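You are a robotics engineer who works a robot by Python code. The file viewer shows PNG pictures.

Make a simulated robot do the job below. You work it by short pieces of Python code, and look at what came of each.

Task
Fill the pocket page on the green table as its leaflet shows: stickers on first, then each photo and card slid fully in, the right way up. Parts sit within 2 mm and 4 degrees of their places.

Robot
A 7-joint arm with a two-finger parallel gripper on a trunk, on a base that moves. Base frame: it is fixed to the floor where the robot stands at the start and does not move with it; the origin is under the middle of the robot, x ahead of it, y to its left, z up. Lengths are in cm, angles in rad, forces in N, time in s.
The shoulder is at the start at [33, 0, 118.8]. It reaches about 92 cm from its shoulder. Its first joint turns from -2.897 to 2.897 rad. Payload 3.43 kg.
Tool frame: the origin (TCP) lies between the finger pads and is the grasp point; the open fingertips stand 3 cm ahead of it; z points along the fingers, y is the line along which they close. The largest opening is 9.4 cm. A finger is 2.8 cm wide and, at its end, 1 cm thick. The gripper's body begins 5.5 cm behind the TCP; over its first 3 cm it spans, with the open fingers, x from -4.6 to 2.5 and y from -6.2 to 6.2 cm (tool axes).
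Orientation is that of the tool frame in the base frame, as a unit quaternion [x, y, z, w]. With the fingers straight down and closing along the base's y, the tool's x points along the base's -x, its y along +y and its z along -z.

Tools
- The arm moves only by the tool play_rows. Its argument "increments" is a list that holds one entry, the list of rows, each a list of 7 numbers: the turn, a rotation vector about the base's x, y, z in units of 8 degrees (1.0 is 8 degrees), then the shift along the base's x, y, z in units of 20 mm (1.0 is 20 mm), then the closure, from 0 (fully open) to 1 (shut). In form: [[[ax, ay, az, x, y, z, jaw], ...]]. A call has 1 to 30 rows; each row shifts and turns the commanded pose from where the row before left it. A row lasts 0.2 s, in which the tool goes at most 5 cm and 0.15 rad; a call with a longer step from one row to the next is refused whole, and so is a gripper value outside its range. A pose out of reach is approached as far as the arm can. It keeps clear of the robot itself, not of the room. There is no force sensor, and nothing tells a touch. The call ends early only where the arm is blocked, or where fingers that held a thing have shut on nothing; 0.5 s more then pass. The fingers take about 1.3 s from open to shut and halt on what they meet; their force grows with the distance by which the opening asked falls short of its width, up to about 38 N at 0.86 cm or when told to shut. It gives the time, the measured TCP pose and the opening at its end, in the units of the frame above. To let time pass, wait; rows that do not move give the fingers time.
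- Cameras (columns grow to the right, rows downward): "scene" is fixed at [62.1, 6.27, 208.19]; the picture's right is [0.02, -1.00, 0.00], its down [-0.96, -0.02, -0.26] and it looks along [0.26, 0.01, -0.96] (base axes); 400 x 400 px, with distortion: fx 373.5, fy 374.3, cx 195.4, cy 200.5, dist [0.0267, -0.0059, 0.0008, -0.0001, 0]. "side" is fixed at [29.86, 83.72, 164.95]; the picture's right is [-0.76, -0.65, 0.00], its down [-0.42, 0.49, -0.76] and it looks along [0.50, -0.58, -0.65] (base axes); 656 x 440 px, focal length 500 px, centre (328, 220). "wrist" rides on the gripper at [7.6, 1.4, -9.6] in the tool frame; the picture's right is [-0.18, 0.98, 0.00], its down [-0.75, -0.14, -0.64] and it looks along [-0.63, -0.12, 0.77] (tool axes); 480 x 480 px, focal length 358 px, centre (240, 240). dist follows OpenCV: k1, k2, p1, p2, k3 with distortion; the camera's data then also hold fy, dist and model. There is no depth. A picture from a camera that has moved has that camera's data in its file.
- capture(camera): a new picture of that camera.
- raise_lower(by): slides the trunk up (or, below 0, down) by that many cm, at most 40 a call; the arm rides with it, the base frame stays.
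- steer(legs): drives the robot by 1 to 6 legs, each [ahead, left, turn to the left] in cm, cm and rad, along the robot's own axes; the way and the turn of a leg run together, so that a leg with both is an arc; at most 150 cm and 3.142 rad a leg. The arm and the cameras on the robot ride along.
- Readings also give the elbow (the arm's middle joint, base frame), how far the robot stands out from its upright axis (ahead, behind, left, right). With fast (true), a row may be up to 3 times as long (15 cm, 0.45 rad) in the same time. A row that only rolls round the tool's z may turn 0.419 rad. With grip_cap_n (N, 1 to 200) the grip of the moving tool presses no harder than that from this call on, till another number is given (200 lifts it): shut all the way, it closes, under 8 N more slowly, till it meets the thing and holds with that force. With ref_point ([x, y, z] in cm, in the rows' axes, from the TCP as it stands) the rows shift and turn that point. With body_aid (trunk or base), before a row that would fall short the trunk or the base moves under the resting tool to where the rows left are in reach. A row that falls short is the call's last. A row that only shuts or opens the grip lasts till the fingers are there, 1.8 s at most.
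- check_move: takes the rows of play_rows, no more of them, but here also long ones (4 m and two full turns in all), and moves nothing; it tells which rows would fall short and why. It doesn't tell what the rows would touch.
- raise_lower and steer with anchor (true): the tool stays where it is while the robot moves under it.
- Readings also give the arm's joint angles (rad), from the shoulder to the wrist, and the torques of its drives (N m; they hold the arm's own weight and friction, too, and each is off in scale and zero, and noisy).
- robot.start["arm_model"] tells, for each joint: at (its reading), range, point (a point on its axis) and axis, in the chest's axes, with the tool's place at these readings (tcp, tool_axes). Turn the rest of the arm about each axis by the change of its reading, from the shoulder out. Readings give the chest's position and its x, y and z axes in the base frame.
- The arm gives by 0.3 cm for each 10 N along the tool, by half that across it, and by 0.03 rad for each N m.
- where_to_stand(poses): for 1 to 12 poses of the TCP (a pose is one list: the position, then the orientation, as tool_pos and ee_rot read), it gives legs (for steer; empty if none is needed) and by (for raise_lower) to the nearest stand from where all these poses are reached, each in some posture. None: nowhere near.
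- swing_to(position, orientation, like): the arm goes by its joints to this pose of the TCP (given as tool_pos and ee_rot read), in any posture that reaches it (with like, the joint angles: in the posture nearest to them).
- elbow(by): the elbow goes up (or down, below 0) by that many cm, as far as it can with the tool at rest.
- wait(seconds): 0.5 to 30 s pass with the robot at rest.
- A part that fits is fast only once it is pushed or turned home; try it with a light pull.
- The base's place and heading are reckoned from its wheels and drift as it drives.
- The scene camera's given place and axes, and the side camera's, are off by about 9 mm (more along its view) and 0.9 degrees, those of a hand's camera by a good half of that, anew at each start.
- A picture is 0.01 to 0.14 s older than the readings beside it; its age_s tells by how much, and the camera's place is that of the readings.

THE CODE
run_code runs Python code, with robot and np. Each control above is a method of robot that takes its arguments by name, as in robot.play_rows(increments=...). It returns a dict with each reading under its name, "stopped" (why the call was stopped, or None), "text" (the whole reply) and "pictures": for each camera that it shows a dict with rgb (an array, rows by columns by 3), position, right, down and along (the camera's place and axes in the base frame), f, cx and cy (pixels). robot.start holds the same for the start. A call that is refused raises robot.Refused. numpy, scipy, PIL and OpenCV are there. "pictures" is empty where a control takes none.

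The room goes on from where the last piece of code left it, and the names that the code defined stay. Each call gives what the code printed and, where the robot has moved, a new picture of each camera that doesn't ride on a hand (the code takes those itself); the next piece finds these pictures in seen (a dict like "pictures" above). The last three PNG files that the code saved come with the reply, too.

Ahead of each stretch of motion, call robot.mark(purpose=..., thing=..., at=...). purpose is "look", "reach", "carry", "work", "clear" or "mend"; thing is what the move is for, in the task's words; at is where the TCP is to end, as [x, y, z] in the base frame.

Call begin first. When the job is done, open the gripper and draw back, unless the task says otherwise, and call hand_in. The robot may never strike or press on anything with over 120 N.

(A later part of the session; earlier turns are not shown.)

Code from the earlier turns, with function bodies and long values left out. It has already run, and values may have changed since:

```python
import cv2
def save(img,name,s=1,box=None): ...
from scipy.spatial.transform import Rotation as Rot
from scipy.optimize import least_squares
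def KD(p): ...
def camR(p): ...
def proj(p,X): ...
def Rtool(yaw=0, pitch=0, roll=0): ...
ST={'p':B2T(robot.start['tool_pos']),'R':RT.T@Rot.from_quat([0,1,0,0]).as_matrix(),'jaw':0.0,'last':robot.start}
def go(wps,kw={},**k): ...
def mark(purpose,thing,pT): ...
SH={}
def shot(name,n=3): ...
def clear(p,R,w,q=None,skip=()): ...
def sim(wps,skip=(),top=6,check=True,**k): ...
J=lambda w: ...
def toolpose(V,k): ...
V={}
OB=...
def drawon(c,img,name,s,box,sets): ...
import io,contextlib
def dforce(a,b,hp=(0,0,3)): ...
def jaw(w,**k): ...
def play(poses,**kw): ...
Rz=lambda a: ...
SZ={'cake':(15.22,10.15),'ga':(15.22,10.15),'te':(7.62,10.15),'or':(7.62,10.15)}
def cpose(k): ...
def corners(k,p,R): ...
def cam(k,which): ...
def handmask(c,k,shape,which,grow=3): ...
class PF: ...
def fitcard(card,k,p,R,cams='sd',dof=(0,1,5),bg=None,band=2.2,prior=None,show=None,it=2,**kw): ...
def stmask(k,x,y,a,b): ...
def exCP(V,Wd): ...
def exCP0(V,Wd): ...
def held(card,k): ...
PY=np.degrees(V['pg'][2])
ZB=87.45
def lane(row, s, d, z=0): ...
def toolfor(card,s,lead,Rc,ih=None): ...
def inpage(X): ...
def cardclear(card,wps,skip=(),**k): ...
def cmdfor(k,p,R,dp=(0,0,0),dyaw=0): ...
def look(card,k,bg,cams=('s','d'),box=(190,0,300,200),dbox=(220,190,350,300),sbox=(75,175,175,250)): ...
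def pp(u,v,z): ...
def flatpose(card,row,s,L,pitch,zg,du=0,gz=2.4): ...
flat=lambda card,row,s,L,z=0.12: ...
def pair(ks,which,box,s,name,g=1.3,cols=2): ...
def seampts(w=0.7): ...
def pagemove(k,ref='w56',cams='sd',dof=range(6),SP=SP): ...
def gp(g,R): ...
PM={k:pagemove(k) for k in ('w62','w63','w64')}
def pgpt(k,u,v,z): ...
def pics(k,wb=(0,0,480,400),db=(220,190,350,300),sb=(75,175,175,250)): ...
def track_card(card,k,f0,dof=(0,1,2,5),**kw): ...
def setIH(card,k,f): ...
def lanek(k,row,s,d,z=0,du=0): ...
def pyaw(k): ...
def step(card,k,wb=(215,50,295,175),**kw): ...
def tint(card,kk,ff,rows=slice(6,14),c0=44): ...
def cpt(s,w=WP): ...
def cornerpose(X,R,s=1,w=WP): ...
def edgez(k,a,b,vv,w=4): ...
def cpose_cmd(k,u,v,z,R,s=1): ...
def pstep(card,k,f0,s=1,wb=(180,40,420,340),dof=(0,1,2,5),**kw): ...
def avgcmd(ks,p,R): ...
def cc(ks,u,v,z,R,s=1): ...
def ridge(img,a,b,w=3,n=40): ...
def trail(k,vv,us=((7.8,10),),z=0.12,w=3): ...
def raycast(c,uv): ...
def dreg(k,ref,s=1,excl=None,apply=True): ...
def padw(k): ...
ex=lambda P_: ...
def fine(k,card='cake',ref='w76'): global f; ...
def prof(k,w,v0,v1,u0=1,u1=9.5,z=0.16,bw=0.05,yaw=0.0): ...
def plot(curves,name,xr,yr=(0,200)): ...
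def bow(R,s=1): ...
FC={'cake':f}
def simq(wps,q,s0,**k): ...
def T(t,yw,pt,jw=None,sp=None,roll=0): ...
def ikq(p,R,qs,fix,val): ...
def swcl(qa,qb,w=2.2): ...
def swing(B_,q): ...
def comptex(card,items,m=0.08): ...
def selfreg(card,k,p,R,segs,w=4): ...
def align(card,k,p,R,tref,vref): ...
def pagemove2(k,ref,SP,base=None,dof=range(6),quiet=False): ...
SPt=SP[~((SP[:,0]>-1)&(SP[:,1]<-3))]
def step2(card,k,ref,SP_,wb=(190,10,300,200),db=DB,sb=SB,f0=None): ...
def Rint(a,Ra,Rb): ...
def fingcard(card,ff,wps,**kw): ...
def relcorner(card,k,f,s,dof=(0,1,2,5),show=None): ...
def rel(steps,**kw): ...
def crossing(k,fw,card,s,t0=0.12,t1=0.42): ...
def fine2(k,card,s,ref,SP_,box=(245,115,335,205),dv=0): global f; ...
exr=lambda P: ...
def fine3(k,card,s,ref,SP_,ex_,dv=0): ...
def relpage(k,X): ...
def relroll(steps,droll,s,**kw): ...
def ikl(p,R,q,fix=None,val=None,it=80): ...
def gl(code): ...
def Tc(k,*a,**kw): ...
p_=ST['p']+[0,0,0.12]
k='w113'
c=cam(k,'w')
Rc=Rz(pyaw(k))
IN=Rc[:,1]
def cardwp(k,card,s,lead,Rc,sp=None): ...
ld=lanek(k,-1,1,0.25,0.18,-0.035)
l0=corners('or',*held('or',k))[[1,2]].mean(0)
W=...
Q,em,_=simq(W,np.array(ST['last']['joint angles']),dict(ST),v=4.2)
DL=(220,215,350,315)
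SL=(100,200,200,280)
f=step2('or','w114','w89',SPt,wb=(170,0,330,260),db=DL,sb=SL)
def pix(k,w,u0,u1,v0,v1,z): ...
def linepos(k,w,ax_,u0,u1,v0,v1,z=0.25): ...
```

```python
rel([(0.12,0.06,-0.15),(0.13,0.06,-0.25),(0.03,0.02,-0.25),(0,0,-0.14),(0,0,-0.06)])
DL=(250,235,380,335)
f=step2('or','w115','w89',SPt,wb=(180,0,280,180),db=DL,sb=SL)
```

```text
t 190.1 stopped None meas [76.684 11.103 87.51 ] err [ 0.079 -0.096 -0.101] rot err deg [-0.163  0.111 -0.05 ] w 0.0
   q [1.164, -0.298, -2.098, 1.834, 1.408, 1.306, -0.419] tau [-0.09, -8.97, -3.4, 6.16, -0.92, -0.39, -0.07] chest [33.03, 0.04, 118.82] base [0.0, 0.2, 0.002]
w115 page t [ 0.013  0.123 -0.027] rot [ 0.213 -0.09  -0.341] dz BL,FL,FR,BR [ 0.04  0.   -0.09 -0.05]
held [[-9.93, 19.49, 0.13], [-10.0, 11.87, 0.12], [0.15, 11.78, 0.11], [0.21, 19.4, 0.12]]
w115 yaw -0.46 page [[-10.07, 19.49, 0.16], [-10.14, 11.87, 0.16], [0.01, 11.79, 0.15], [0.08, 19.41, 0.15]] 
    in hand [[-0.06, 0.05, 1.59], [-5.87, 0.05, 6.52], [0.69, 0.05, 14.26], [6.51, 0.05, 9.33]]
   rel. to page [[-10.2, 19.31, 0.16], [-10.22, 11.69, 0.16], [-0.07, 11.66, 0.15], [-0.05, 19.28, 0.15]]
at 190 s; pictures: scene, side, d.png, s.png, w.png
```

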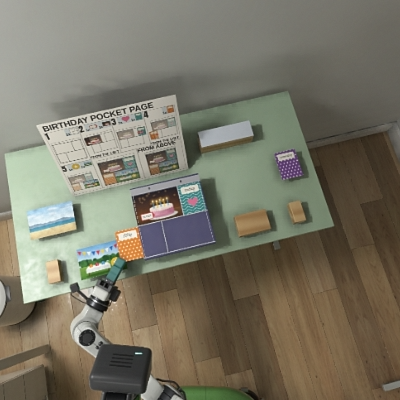

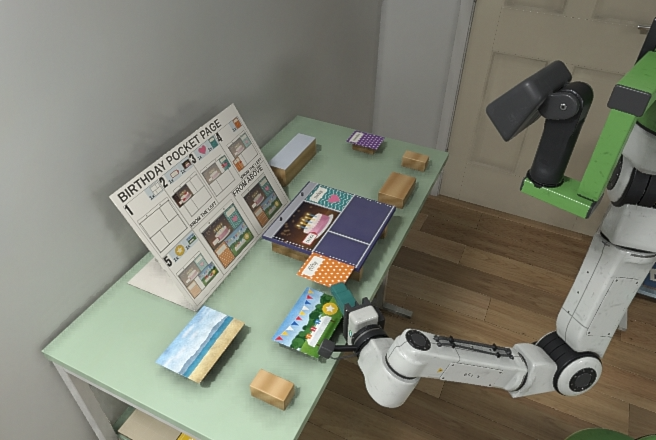

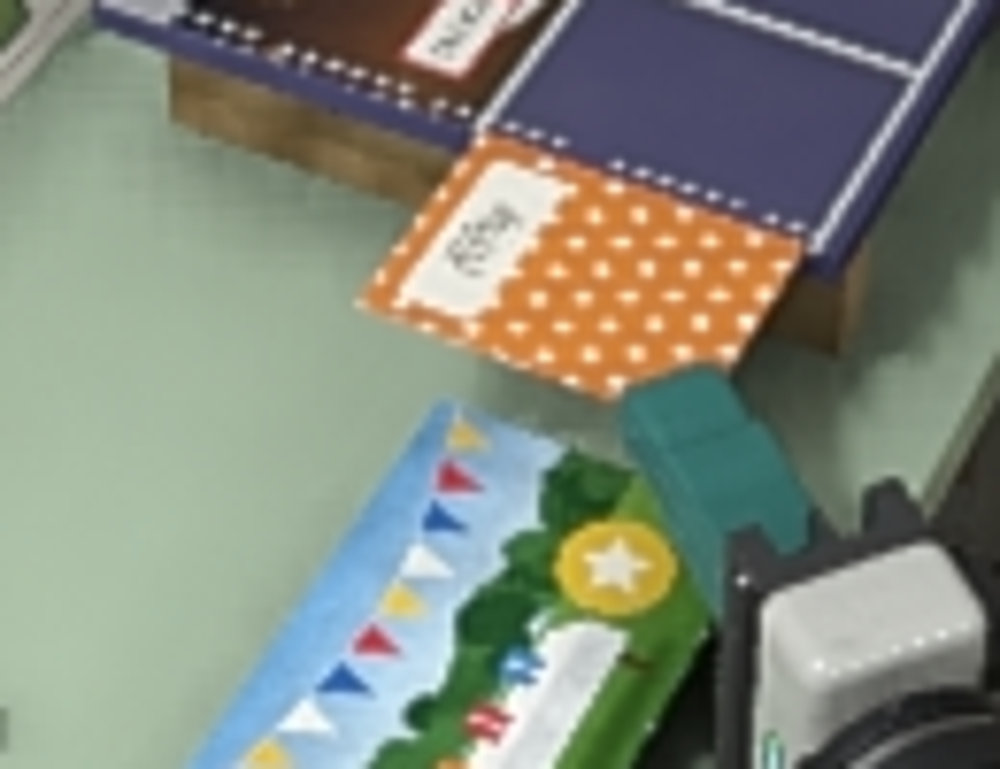

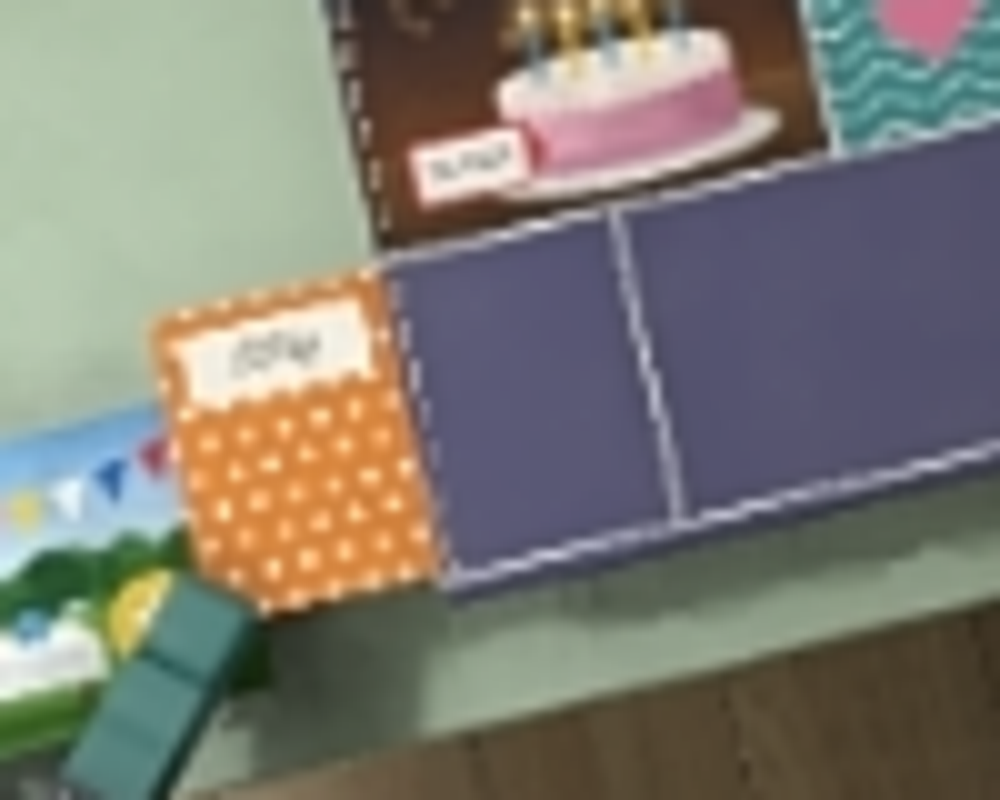

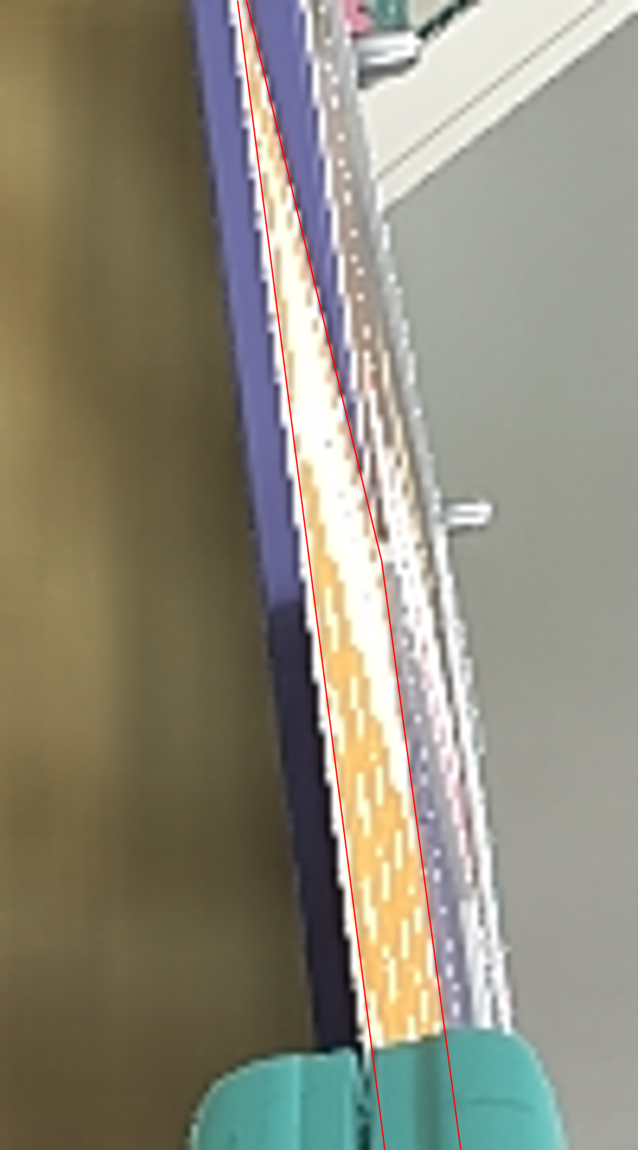

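```python
def inhand(card,k,dof=(3,4)):
    h=held(card,k);pm,Rm=toolpose(V,k)
    with contextlib.redirect_stdout(io.StringIO()): g=fitcard(card,k,*h,cams='w',dof=(2,3,4),band=-2.5,it=2)
    print(k,'wrist in hand y',np.round(((corners(card,*g)-pm)@Rm)[:,1],3))
for kk in ('w113','w114','w115'): inhand('or',kk)
a=SH['w114']['w']['rgb'][0:170,205:270];b=SH['w115']['w']['rgb'][0:170,205:270]
save(np.hstack([a,b]).astype(np.uint8),'w.png',7)
save(SH['w115']['d'],'d.png',18,(303,238,365,278));print(dforce('w114','w115'))
track_card('or','w115',f,dof=range(6));track_card('or','w114',(f[0]+[-.4,-.24,.9],f[1]),dof=range(6));
```

```text
w113 wrist in hand y [ 0.028  0.054 -0.008 -0.034]
w114 wrist in hand y [ 0.027  0.047 -0.01  -0.03 ]
w115 wrist in hand y [ 0.027  0.057 -0.002 -0.032]
[ 1.863 -0.515 -0.149]
w115 yaw -0.42 page [[-10.08, 19.49, 0.14], [-10.13, 11.87, 0.15], [0.02, 11.79, 0.17], [0.07, 19.41, 0.16]] 
    in hand [[-0.06, 0.03, 1.59], [-5.87, 0.04, 6.52], [0.7, 0.08, 14.26], [6.51, 0.07, 9.33]]
w114 yaw -0.38 page [[-10.49, 19.24, 1.05], [-10.54, 11.62, 1.06], [-0.39, 11.56, 1.09], [-0.34, 19.18, 1.08]] 
    in hand [[-0.13, 0.05, 1.61], [-5.94, 0.07, 6.55], [0.63, 0.11, 14.28], [6.44, 0.1, 9.35]]
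at 190 s; pictures: w.png, d.png
```

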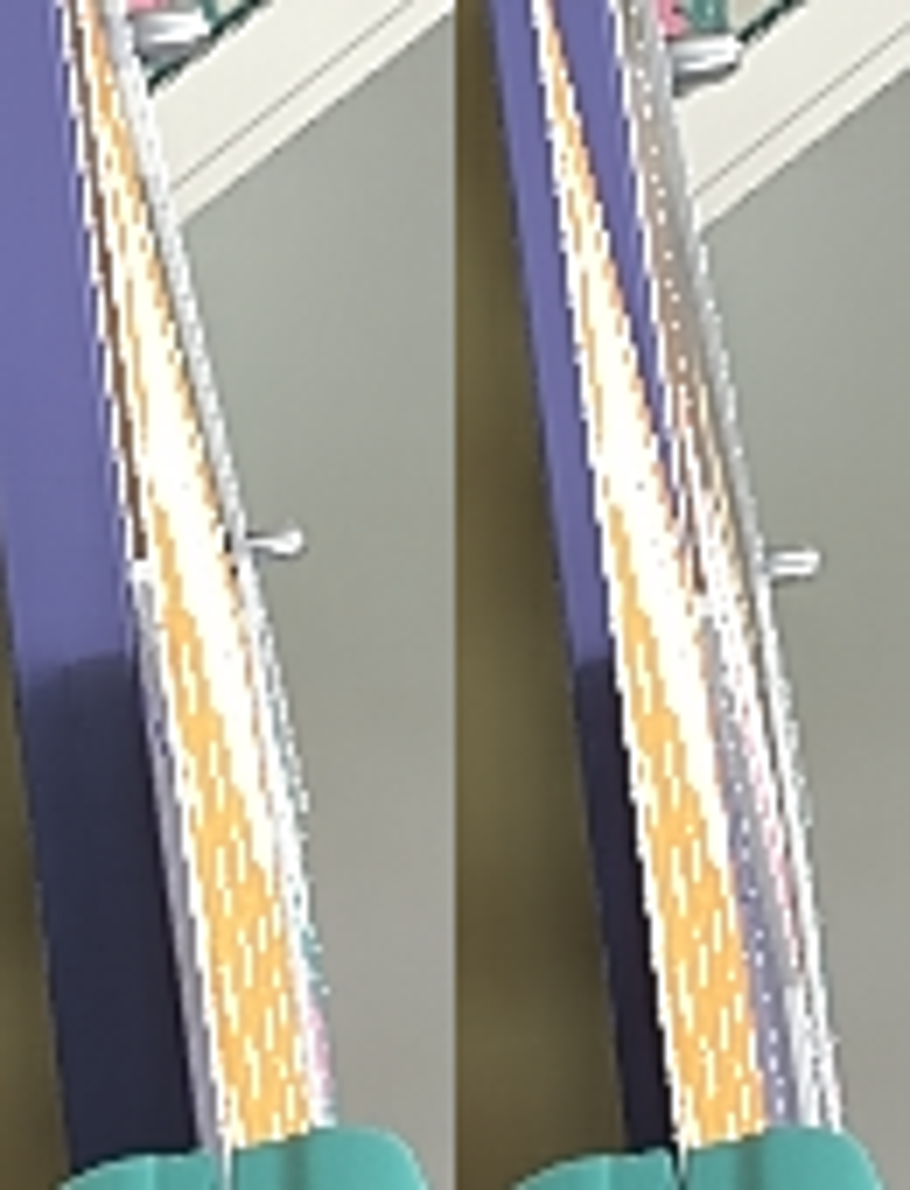

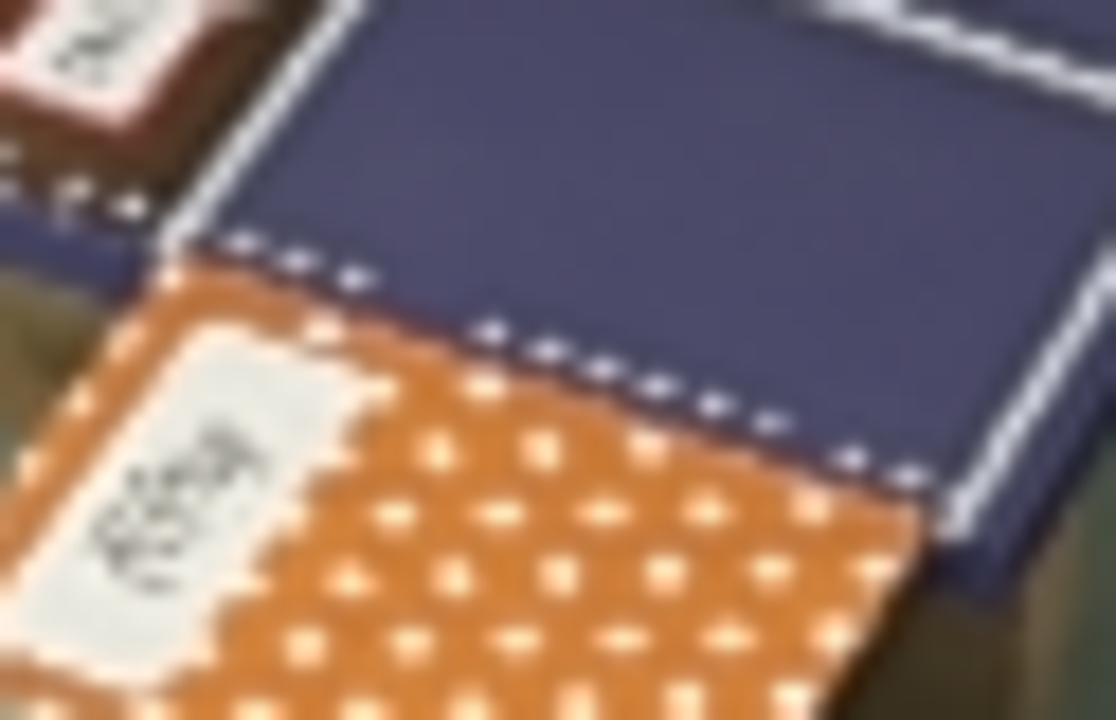

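```python
mark('work','orange card into the front left pocket',ST['p']-IN*5.1)
rel([(-0.07,-0.12,0.04),(-0.04,-0.25,0),(0,-0.35,0),(0,-0.35,0),(0,-0.15,0)])
f=step2('or','w116','w89',SPt,wb=(180,0,280,180),db=DL,sb=SL);inhand('or','w116');print(dforce('w115','w116'))
```

```text
t 191.3 stopped None meas [76.415 10.077 87.58 ] err [-0.084  0.099 -0.071] rot err deg [-0.163  0.111 -0.05 ] w 0.0
   q [1.143, -0.265, -2.075, 1.869, 1.436, 1.311, -0.433] tau [-0.18, -8.73, -2.91, 6.61, -0.91, -0.26, -0.15] chest [33.03, 0.04, 118.82] base [0.0, 0.2, 0.002]
w116 page t [ 0.013  0.124 -0.029] rot [ 0.245 -0.094 -0.324] dz BL,FL,FR,BR [ 0.04  0.   -0.1  -0.06]
held [[-10.15, 18.41, 0.14], [-10.21, 10.79, 0.12], [-0.06, 10.7, 0.11], [0.0, 18.32, 0.12]]
w116 yaw -0.47 page [[-10.18, 18.38, 0.22], [-10.25, 10.76, 0.2], [-0.1, 10.68, 0.19], [-0.03, 18.3, 0.2]] 
    in hand [[-0.01, 0.1, 1.69], [-5.83, 0.1, 6.61], [0.73, 0.1, 14.36], [6.55, 0.1, 9.43]]
   rel. to page [[-10.3, 18.2, 0.22], [-10.32, 10.58, 0.2], [-0.17, 10.55, 0.19], [-0.15, 18.17, 0.2]]
w116 wrist in hand y [ 0.03   0.047 -0.013 -0.03 ]
[0.198 0.529 0.19 ]
at 191 s; pictures: scene, side, d.png, s.png, w.png
```

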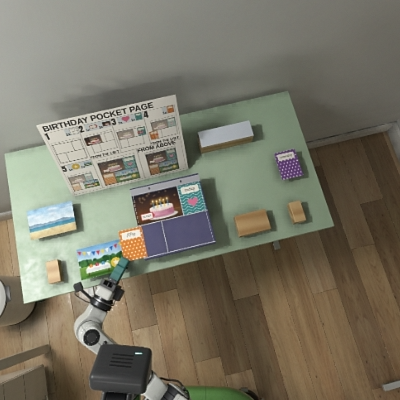

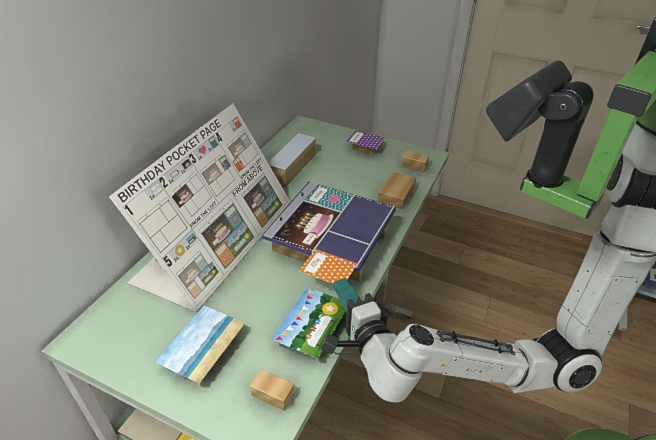

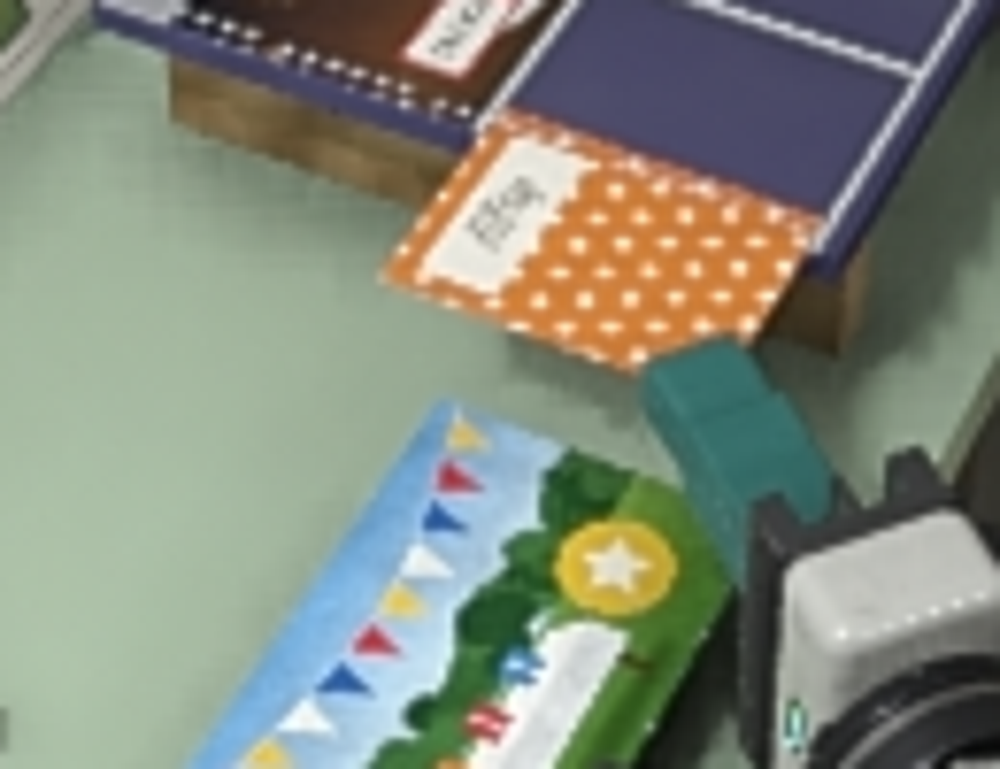

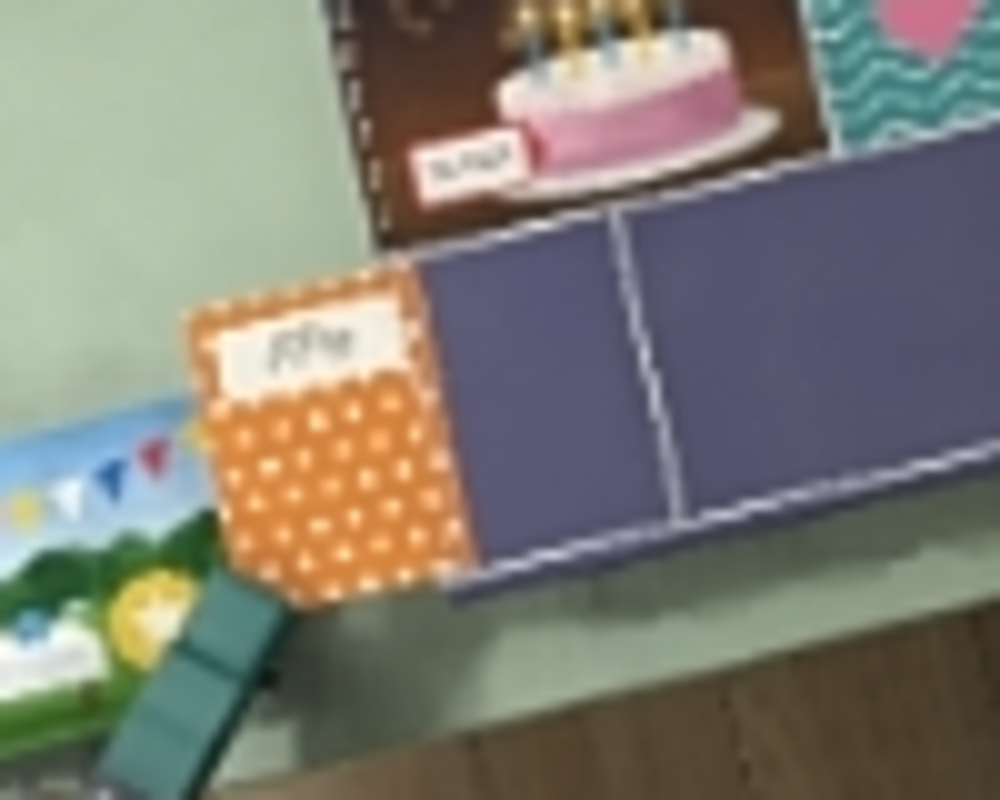

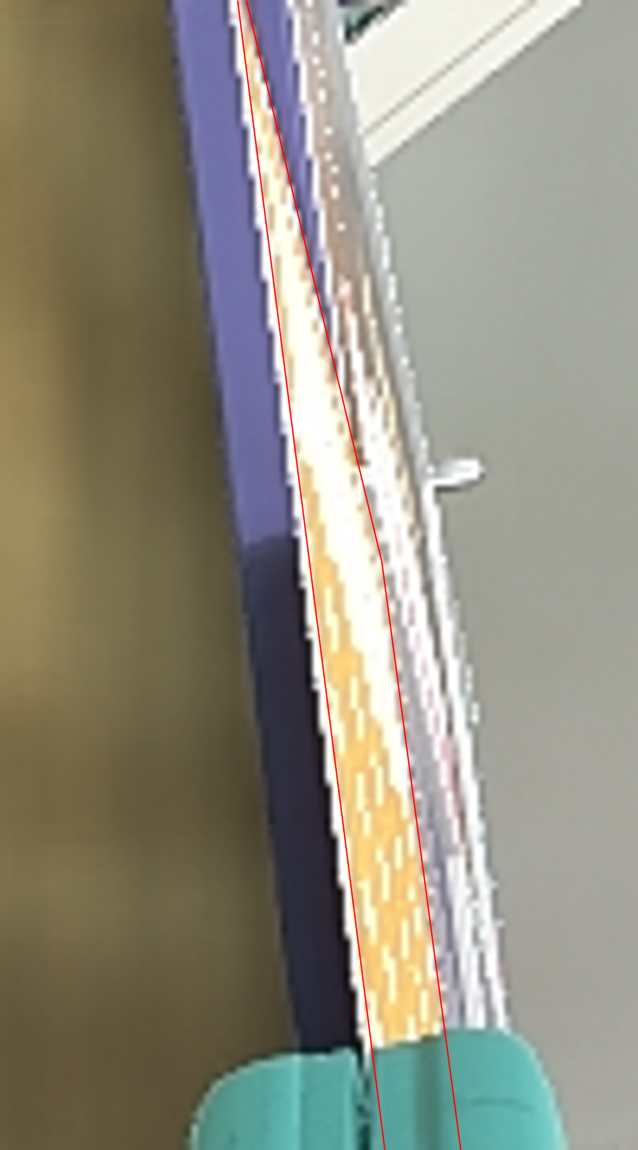

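```python
rel([(-0.008*a,-a,-0.004*a) for a in (0.25,0.45,0.5,0.5,0.5,0.5,0.5,0.4,0.25,0.1)])
f=step2('or','w117','w89',SPt,wb=(180,0,280,180),db=DL,sb=SL);inhand('or','w117');print(dforce('w115','w117'))
k='w117';qn=np.array(ST['last']['joint angles'])
for yw,pt,rl,jw in [(-45,22,12,2),(-40,28,9,2),(-40,32,6,2),(-35,30,8,2),(-30,28,12,2),(-40,36,3,2)]:
    R_=Rtool(yw,pt)@Rz(rl);o_=[]
    for vv in (14.9,11.5):
        p_,_=cornerpose(pp(-5.2,vv,-0.15),R_,1,jw);q_,e=ikl(p_,R_,qn);o_.append((np.round(q_,2).tolist(),sorted((round(float(v),1),k_) for k_,v in clear(p_,R_,jw,q_).items() if k_!=('fup','board'))[:3]))
    print(yw,pt,rl,'y',np.round(R_[:,1],2));print('   ',o_[0]);print('   ',o_[1])
```

```text
t 193.8 stopped None meas [76.507  5.99  87.69 ] err [ 0.023 -0.038  0.055] rot err deg [-0.163  0.111 -0.05 ] w 0.0
   q [1.08, -0.15, -2.007, 1.965, 1.538, 1.333, -0.468] tau [-0.63, -6.63, -2.02, 6.45, -1.05, -0.35, -0.06] chest [33.03, 0.04, 118.82] base [0.0, 0.2, 0.002]
w117 page t [ 0.043 -0.023 -0.008] rot [ 0.19  -0.067  0.093] dz BL,FL,FR,BR [ 0.05  0.02 -0.06 -0.03]
held [[-10.11, 14.36, 0.26], [-10.18, 6.74, 0.25], [-0.03, 6.65, 0.25], [0.04, 14.27, 0.26]]
w117 yaw -0.41 page [[-10.17, 14.32, 0.25], [-10.23, 6.7, 0.24], [-0.08, 6.62, 0.24], [-0.02, 14.24, 0.24]] 
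    in hand [[-0.04, 0.01, 1.67], [-5.84, 0.01, 6.61], [0.73, 0.01, 14.34], [6.53, 0.01, 9.41]]
   rel. to page [[-10.19, 14.36, 0.25], [-10.26, 6.74, 0.24], [-0.11, 6.65, 0.24], [-0.04, 14.27, 0.24]]
w117 wrist in hand y [ 0.027  0.048 -0.01  -0.03 ]
[-1.781  1.742  0.137]
-45 22 12 y [ 0.11 -0.41  0.91]
    ([1.36, -0.54, -1.98, 1.88, 1.68, 1.24, -0.51], [(1.6, ('flo', 'garden')), (1.8, ('rail', 'garden')), (2.7, ('body', 'garden'))])
    ([1.35, -0.49, -1.94, 1.95, 1.76, 1.23, -0.57], [(1.1, ('flo', 'board')), (1.8, ('rail', 'garden')), (2.7, ('body', 'garden'))])
-40 28 9 y [ 0.25 -0.42  0.87]
    ([1.34, -0.52, -1.94, 1.97, 1.87, 1.26, -0.73], [(1.6, ('flo', 'garden')), (2.9, ('rail', 'garden')), (3.9, ('flo', 'board'))])
    ([1.35, -0.46, -1.91, 2.04, 1.95, 1.26, -0.78], [(1.0, ('flo', 'board')), (2.9, ('rail', 'garden')), (3.0, ('flo', 'garden'))])
-40 32 6 y [ 0.34 -0.42  0.84]
    ([1.36, -0.55, -1.93, 1.99, 1.91, 1.29, -0.84], [(1.5, ('flo', 'garden')), (3.6, ('rail', 'garden')), (3.9, ('flo', 'board'))])
    ([1.37, -0.49, -1.9, 2.05, 2.0, 1.3, -0.89], [(0.9, ('flo', 'board')), (3.0, ('fup', 'pedestal')), (3.1, ('flo', 'garden'))])
-35 30 8 y [ 0.33 -0.4   0.86]
    ([1.33, -0.47, -1.92, 2.04, 2.01, 1.27, -0.85], [(1.6, ('flo', 'garden')), (3.4, ('rail', 'garden')), (3.9, ('flo', 'board'))])
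    ([1.34, -0.41, -1.89, 2.1, 2.09, 1.28, -0.89], [(0.9, ('flo', 'board')), (3.0, ('fup', 'pedestal')), (3.1, ('flo', 'garden'))])
-30 28 12 y [ 0.29 -0.41  0.86]
    ([1.29, -0.39, -1.91, 2.08, 2.1, 1.24, -0.81], [(1.7, ('flo', 'garden')), (3.2, ('rail', 'garden')), (3.9, ('flo', 'board'))])
    ([1.3, -0.32, -1.88, 2.13, 2.19, 1.26, -0.85], [(0.9, ('flo', 'board')), (3.0, ('fup', 'pedestal')), (3.2, ('flo', 'garden'))])
-40 36 3 y [ 0.42 -0.42  0.81]
    ([1.38, -0.58, -1.93, 2.0, 1.96, 1.33, -0.95], [(1.5, ('flo', 'garden')), (3.9, ('flo', 'board')), (4.1, ('fup', 'garden'))])
    ([1.4, -0.53, -1.9, 2.06, 2.04, 1.34, -1.0], [(0.8, ('flo', 'board')), (2.9, ('fup', 'pedestal')), (3.2, ('flo', 'garden'))])
at 194 s; pictures: scene, side, d.png, s.png, w.png
```

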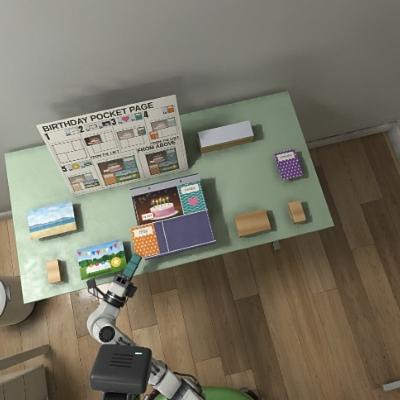

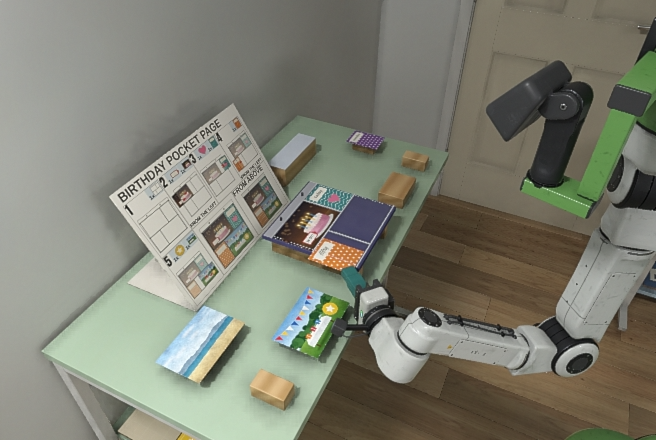

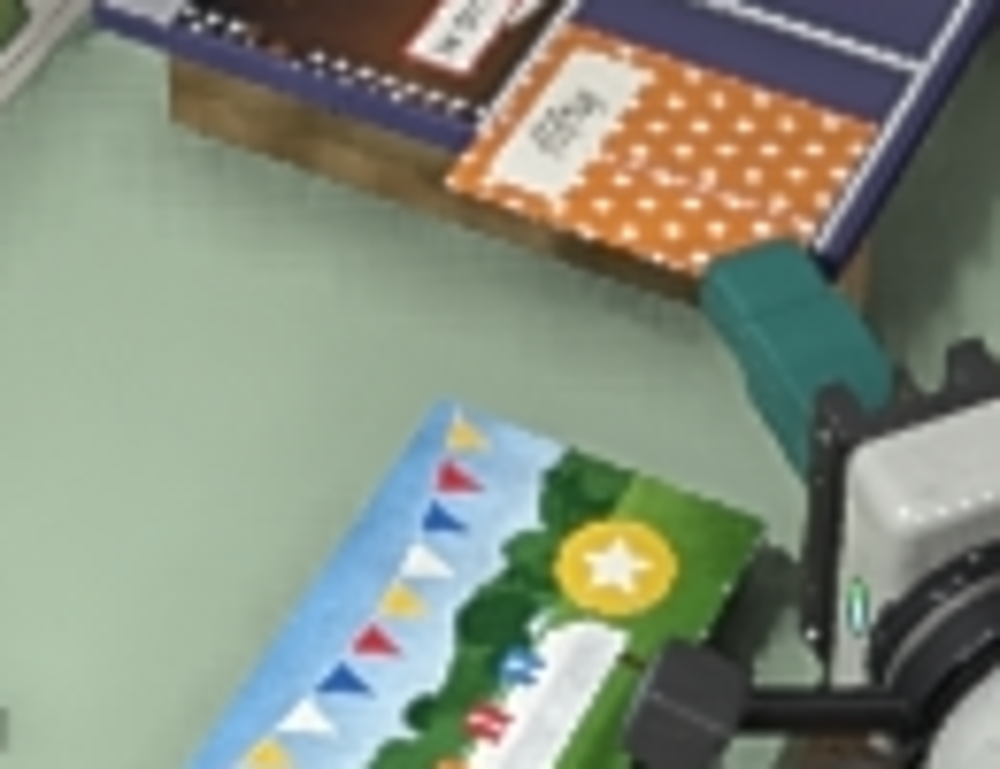

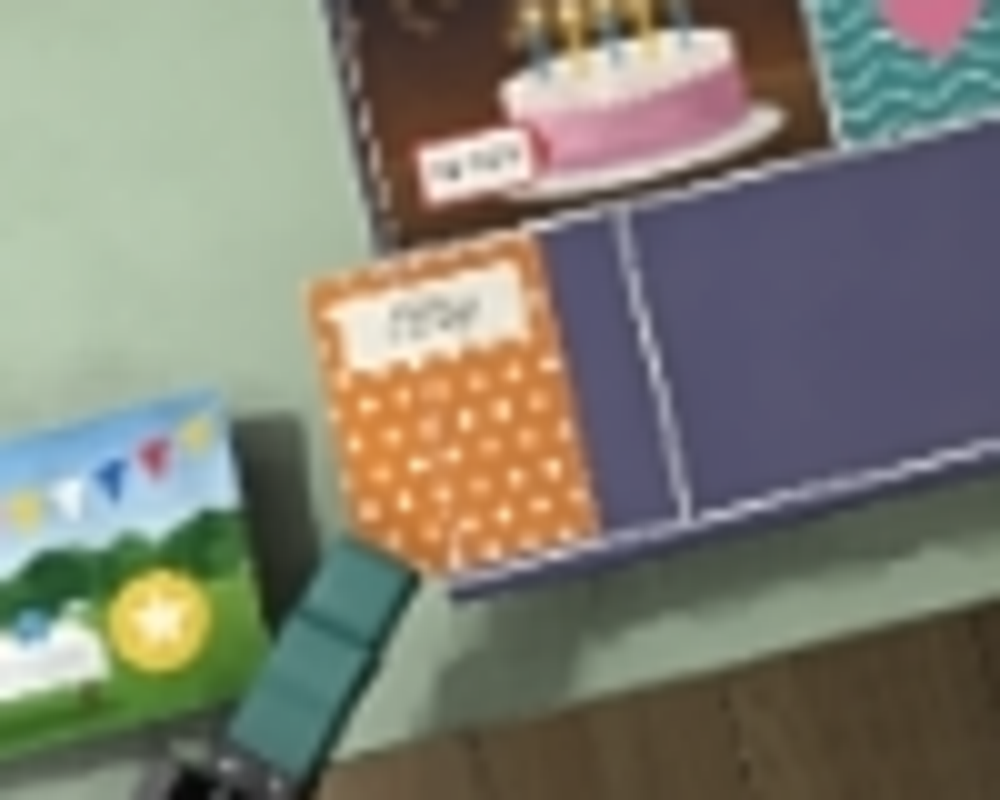

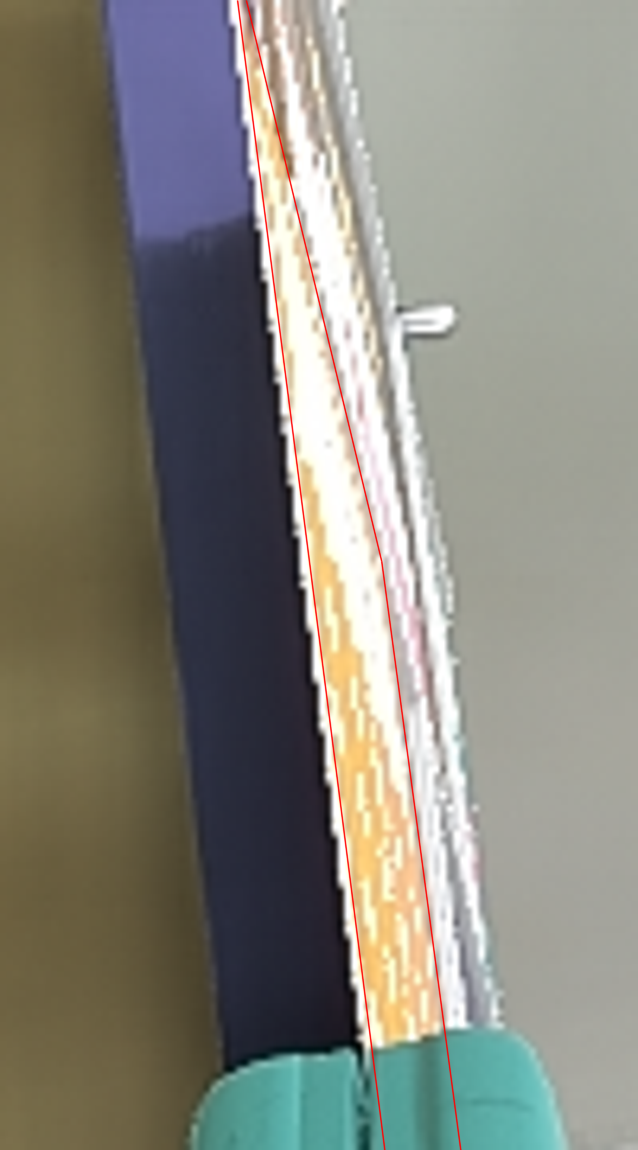

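```python
k='w117';RPl=Rtool(-42,26)@Rz(10);pm,Rm=toolpose(V,k);JW=2.0
def cw(k,u,v,z,R,s,w=None): return cmdfor(k,*cornerpose(pp(u,v,z),R,s,w or JW))
print(inpage(pm+Rm@cpt(1,JW)),RPl[:,1])
W=[cw(k,-8.2,14.0,1.15,Rint(.35,Rm,RPl),1),cw(k,-5.9,15.15,0.55,Rint(.8,Rm,RPl),1),cw(k,-5.2,14.95,-0.12,RPl,1)]
mark('clear','orange card',ST['p']);jaw(JW)
fl=(np.r_[f[0][:2],ZB+0.15],f[1])
sim(W,v=1.5,w=0.08);fingcard('or',fl,W,v=1.5,w=0.08)
```

```text
[[-10.058  12.446   1.238]] [ 0.205 -0.418  0.885]
t 194.8 stopped None meas [76.508  6.031 87.66 ] err [0.024 0.003 0.025] rot err deg [-0.163  0.111 -0.05 ] w 2.01
   q [1.08, -0.152, -2.007, 1.962, 1.538, 1.332, -0.466] tau [0.27, -6.0, -2.42, 7.08, -0.95, -0.51, -0.04] chest [33.03, 0.04, 118.82] base [0.0, 0.2, 0.002]
8 rows; end q [ 1.35 -0.52 -1.97  1.94  1.81  1.26 -0.65] ik err 0.0
   [(('flo', 'board'), (0.9, 0)), (('rail', 'garden'), (1.19, 2)), (('fup', 'board'), (1.36, 0)), (('flo', 'garden'), (1.55, 7)), (('body', 'garden'), (2.25, 2)), (('rail', 'table'), (3.39, 0))]
8 rows: every row is in reach
   fup [1.03, 1.03, 0.93, 0.78, 0.88, 0.93, 0.69, 0.47]
   flo [0.87, 0.8, 0.96, 1.32, 1.81, 2.17, 2.43, 2.57]
at 195 s; pictures: scene, side
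```

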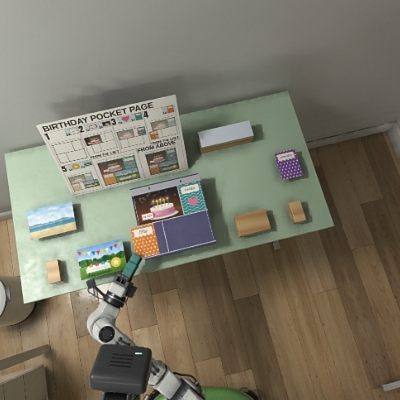

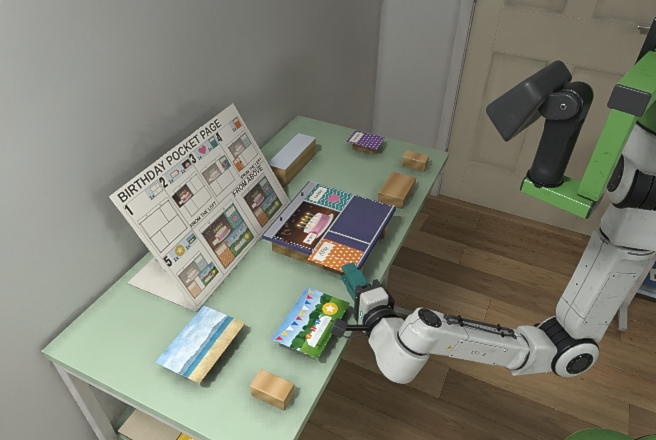

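```python
k='w118';shot(k,4);f=track_card('or',k,fl)
W=[cw(k,-8.8,13.7,1.15,Rint(.45,Rm,RPl),1),cw(k,-6.1,15.1,0.55,Rint(.85,Rm,RPl),1),cw(k,-5.2,14.95,-0.12,RPl,1),cw(k,-5.2,14.3,-0.12,RPl,1)+(None,0.45),cw(k,-5.25,12.45,-0.08,RPl,1)+(None,0.45)]
sim(W,v=1.5,w=0.08);fingcard('or',f,W,v=1.5,w=0.08)
mark('work','orange card into the front left pocket',cw(k,-5.25,11.45,0.1,RPl,1)[0])
go(W,v=1.5,w=0.08)
k='w119';shot(k,6);PM[k]=pagemove2(k,'w89',SPt,PM['w89'],dof=(0,1,5))
pm,Rm=toolpose(V,k);X=inpage(pm+Rm@cpt(1,JW))[0];print(X,dforce('w118',k))
f=track_card('or',k,(pp(-5.25,X[1]-0.1-3.81,0.15),f[1]))
pics(k,(150,0,350,260),DL,SL);c=cam(k,'w');drawon(c,c['rgb'],'w.png',1150/330,(100,0,430,330),[corners('or',*f),np.array([pp(-10.7,11.81,.07),pp(3,11.81,.07)]),np.array([[-1.38,1,2.98],[1.38,1,2.98],[1.38,1,1],[-1.38,1,1]])@Rm.T+pm])
```

```text
w118 yaw -0.34 page [[-10.18, 14.37, 0.16], [-10.22, 6.75, 0.15], [-0.07, 6.69, 0.15], [-0.03, 14.31, 0.15]] 
    in hand [[-0.04, -0.05, 1.65], [-5.84, -0.05, 6.59], [0.74, -0.05, 14.32], [6.54, -0.05, 9.38]]
14 rows; end q [ 1.35 -0.48 -1.94  2.    1.87  1.26 -0.69] ik err 0.0
   [(('fup', 'board'), (0.37, 13)), (('flo', 'board'), (0.72, 0)), (('flo', 'garden'), (1.66, 7)), (('rail', 'garden'), (1.84, 2)), (('body', 'garden'), (3.11, 3)), (('rail', 'table'), (3.42, 0))]
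14 rows: every row is in reach
   fup [1.05, 1.1, 1.07, 0.9, 0.69, 0.81, 0.53, 0.18, -0.02, -0.02, -0.02, -0.02, -0.01, -0.02]
   flo [0.84, 0.73, 0.69, 0.9, 1.38, 1.93, 2.38, 2.32, 2.05, 1.8, 1.54, 1.28, 1.07, 0.99]
t 197.9 stopped None meas [81.452  6.149 87.97 ] err [ 0.006 -0.026 -0.017] rot err deg [-0.043 -0.398  0.081] w 2.01
   q [1.349, -0.471, -1.943, 1.998, 1.871, 1.26, -0.684] tau [0.11, -10.98, -5.09, 6.0, -0.01, -0.75, -0.11] chest [33.04, 0.04, 118.79] base [0.0, 0.2, 0.002]
w119 page t [ 0.036 -0.057  0.   ] rot [0.   0.   0.04] dz BL,FL,FR,BR [0. 0. 0. 0.]
[-5.218 12.411 -0.099] [ 0.519 -4.864 -0.722]
w119 yaw 0.43 page [[-10.25, 12.31, 0.2], [-10.19, 4.69, 0.19], [-0.04, 4.77, 0.19], [-0.1, 12.39, 0.19]] 
    in hand [[-5.0, 0.3, -0.46], [-10.14, 3.51, 4.16], [-2.83, 5.49, 10.92], [2.31, 2.29, 6.3]]
at 198 s; pictures: scene, side, d.png, s.png, w.png
```

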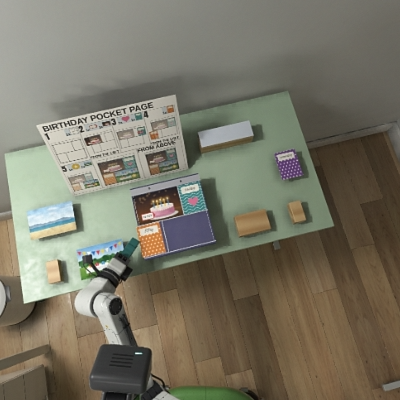

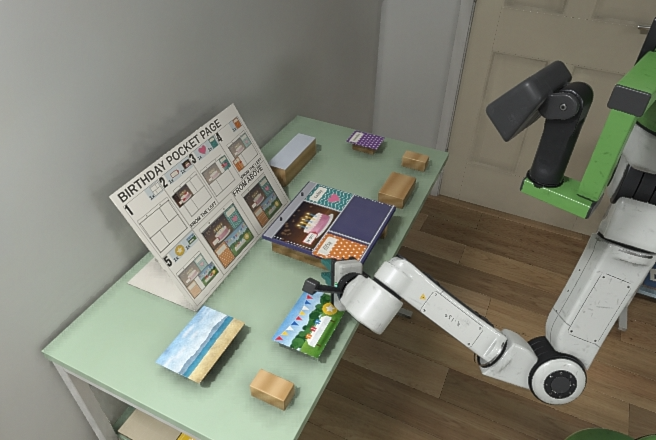

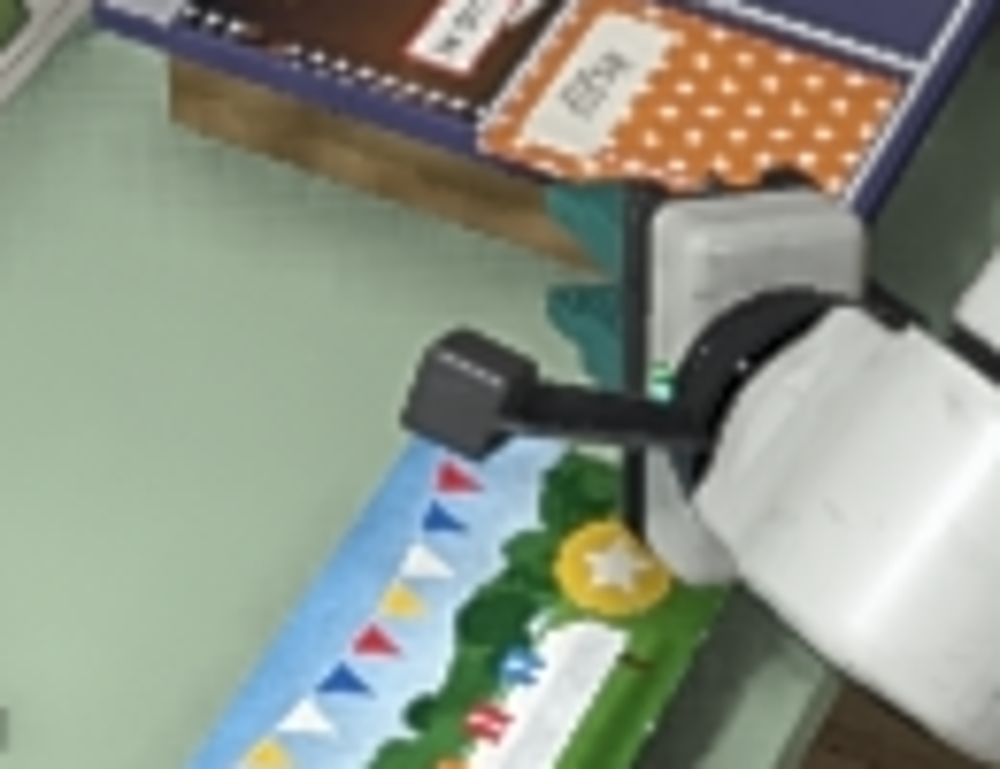

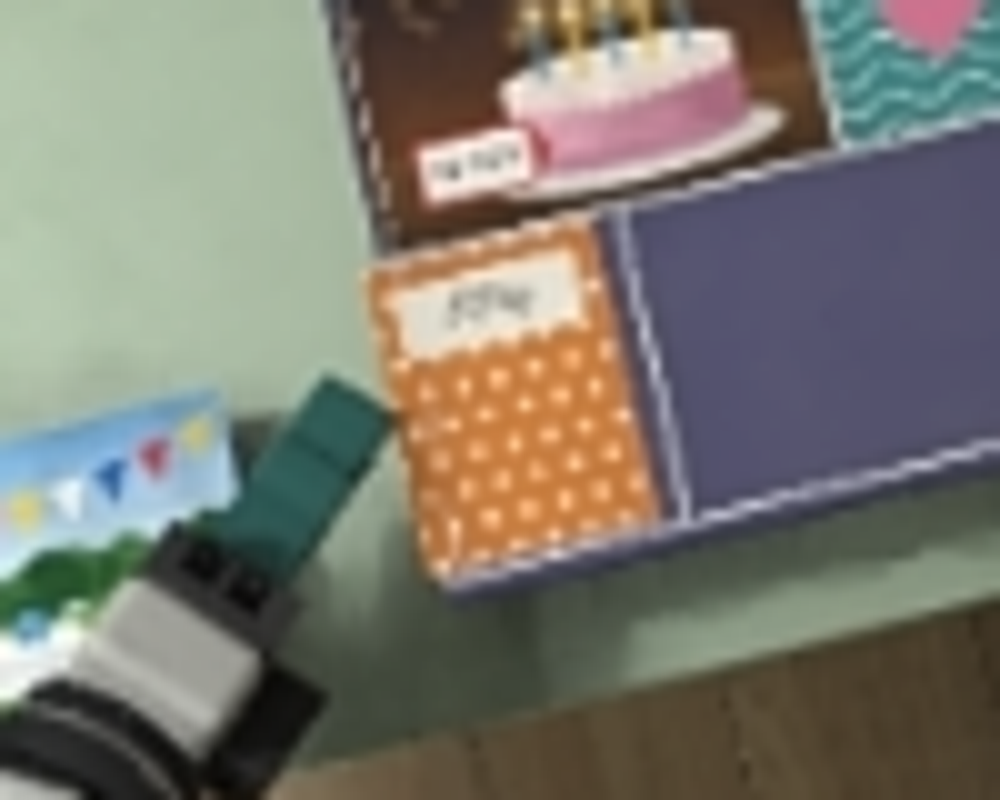

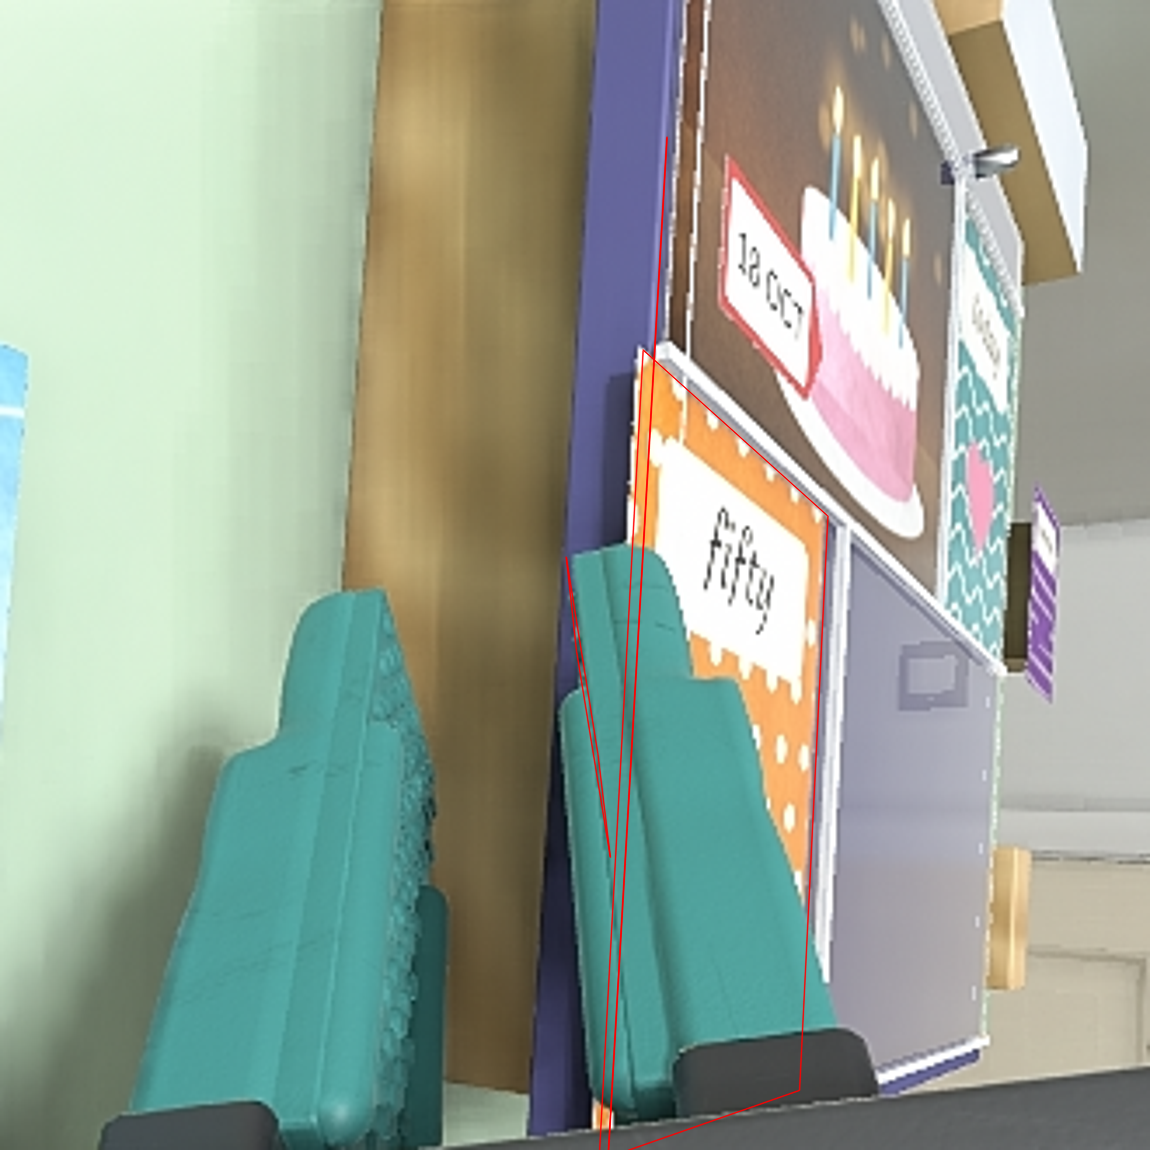

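```python
def relc(card,k,f,s,dof=(0,1,2,5),show=None):
    with contextlib.redirect_stdout(io.StringIO()): fw=fitcard(card,k,*f,cams='w',dof=dof,band=-4,it=3,show=show)
    p,R=toolpose(V,k);X=(p+R@cpt(s,SH[k]['r']['gripper_width']+0.02)-fw[0])@fw[1];X[1]-=s*SZ[card][0]/2
    print(k,'corner rel. to outer edge mid (u,v,z)',np.round(X,3),'wrist-fit minus fixed',np.round(fw[0]-f[0],3),np.round(np.degrees(Rot.from_matrix(fw[1]@f[1].T).as_rotvec()),2));return X,fw
k='w119';fl=(np.r_[f[0][:2],ZB+0.155],Rz(PY+0.43));f=track_card('or',k,fl,dof=(0,1,5))
X,fw=relc('or',k,f,1,show='x.png');relc('or',k,fw,1,dof=range(6))
FC['cake']=track_card('cake',k,FC['cake'],dof=(0,1,5));relc('cake',k,FC['cake'],1)
FC['te']=track_card('te',k,FC['te'],dof=(0,1,5))
print('div',linepos(k,'s',1,-10,-.6,3.1,4.3),linepos(k,'d',1,-10,-.6,3.1,4.3))
```

```text
w119 yaw 0.4 page [[-10.24, 12.29, 0.16], [-10.18, 4.67, 0.16], [-0.03, 4.74, 0.16], [-0.09, 12.36, 0.16]] 
    in hand [[-5.01, 0.28, -0.42], [-10.15, 3.49, 4.19], [-2.85, 5.48, 10.95], [2.3, 2.27, 6.34]]
w119 corner rel. to outer edge mid (u,v,z) [-0.048 -0.162 -0.299] wrist-fit minus fixed [-0.022  0.24   0.059] [ 0.    0.   -0.22]
w119 corner rel. to outer edge mid (u,v,z) [ 0.003 -0.236 -0.386] wrist-fit minus fixed [-0.026  0.071  0.056] [0.48 0.38 0.37]
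w119 yaw -0.24 page [[0.23, 11.6, 0.16], [0.17, -3.62, 0.16], [10.32, -3.66, 0.16], [10.38, 11.56, 0.16]] 
    in hand [[2.01, 2.65, 7.01], [-8.39, 9.03, 16.11], [-1.16, 11.07, 22.94], [9.24, 4.69, 13.83]]
w119 corner rel. to outer edge mid (u,v,z) [-10.52    0.781  -0.22 ] wrist-fit minus fixed [ 0.017  0.027 -0.024] [0.   0.   0.14]
w119 yaw 0.06 page [[0.23, -3.93, 0.13], [0.23, -11.55, 0.13], [10.38, -11.54, 0.13], [10.38, -3.92, 0.13]] 
    in hand [[-8.56, 9.15, 16.35], [-13.73, 12.35, 20.93], [-6.47, 14.37, 27.73], [-1.29, 11.16, 23.14]]
div (np.float64(3.801), 80, np.float64(0.16)) (np.float64(3.811), 129, np.float64(0.2))
at 198 s; pictures: x.png
```

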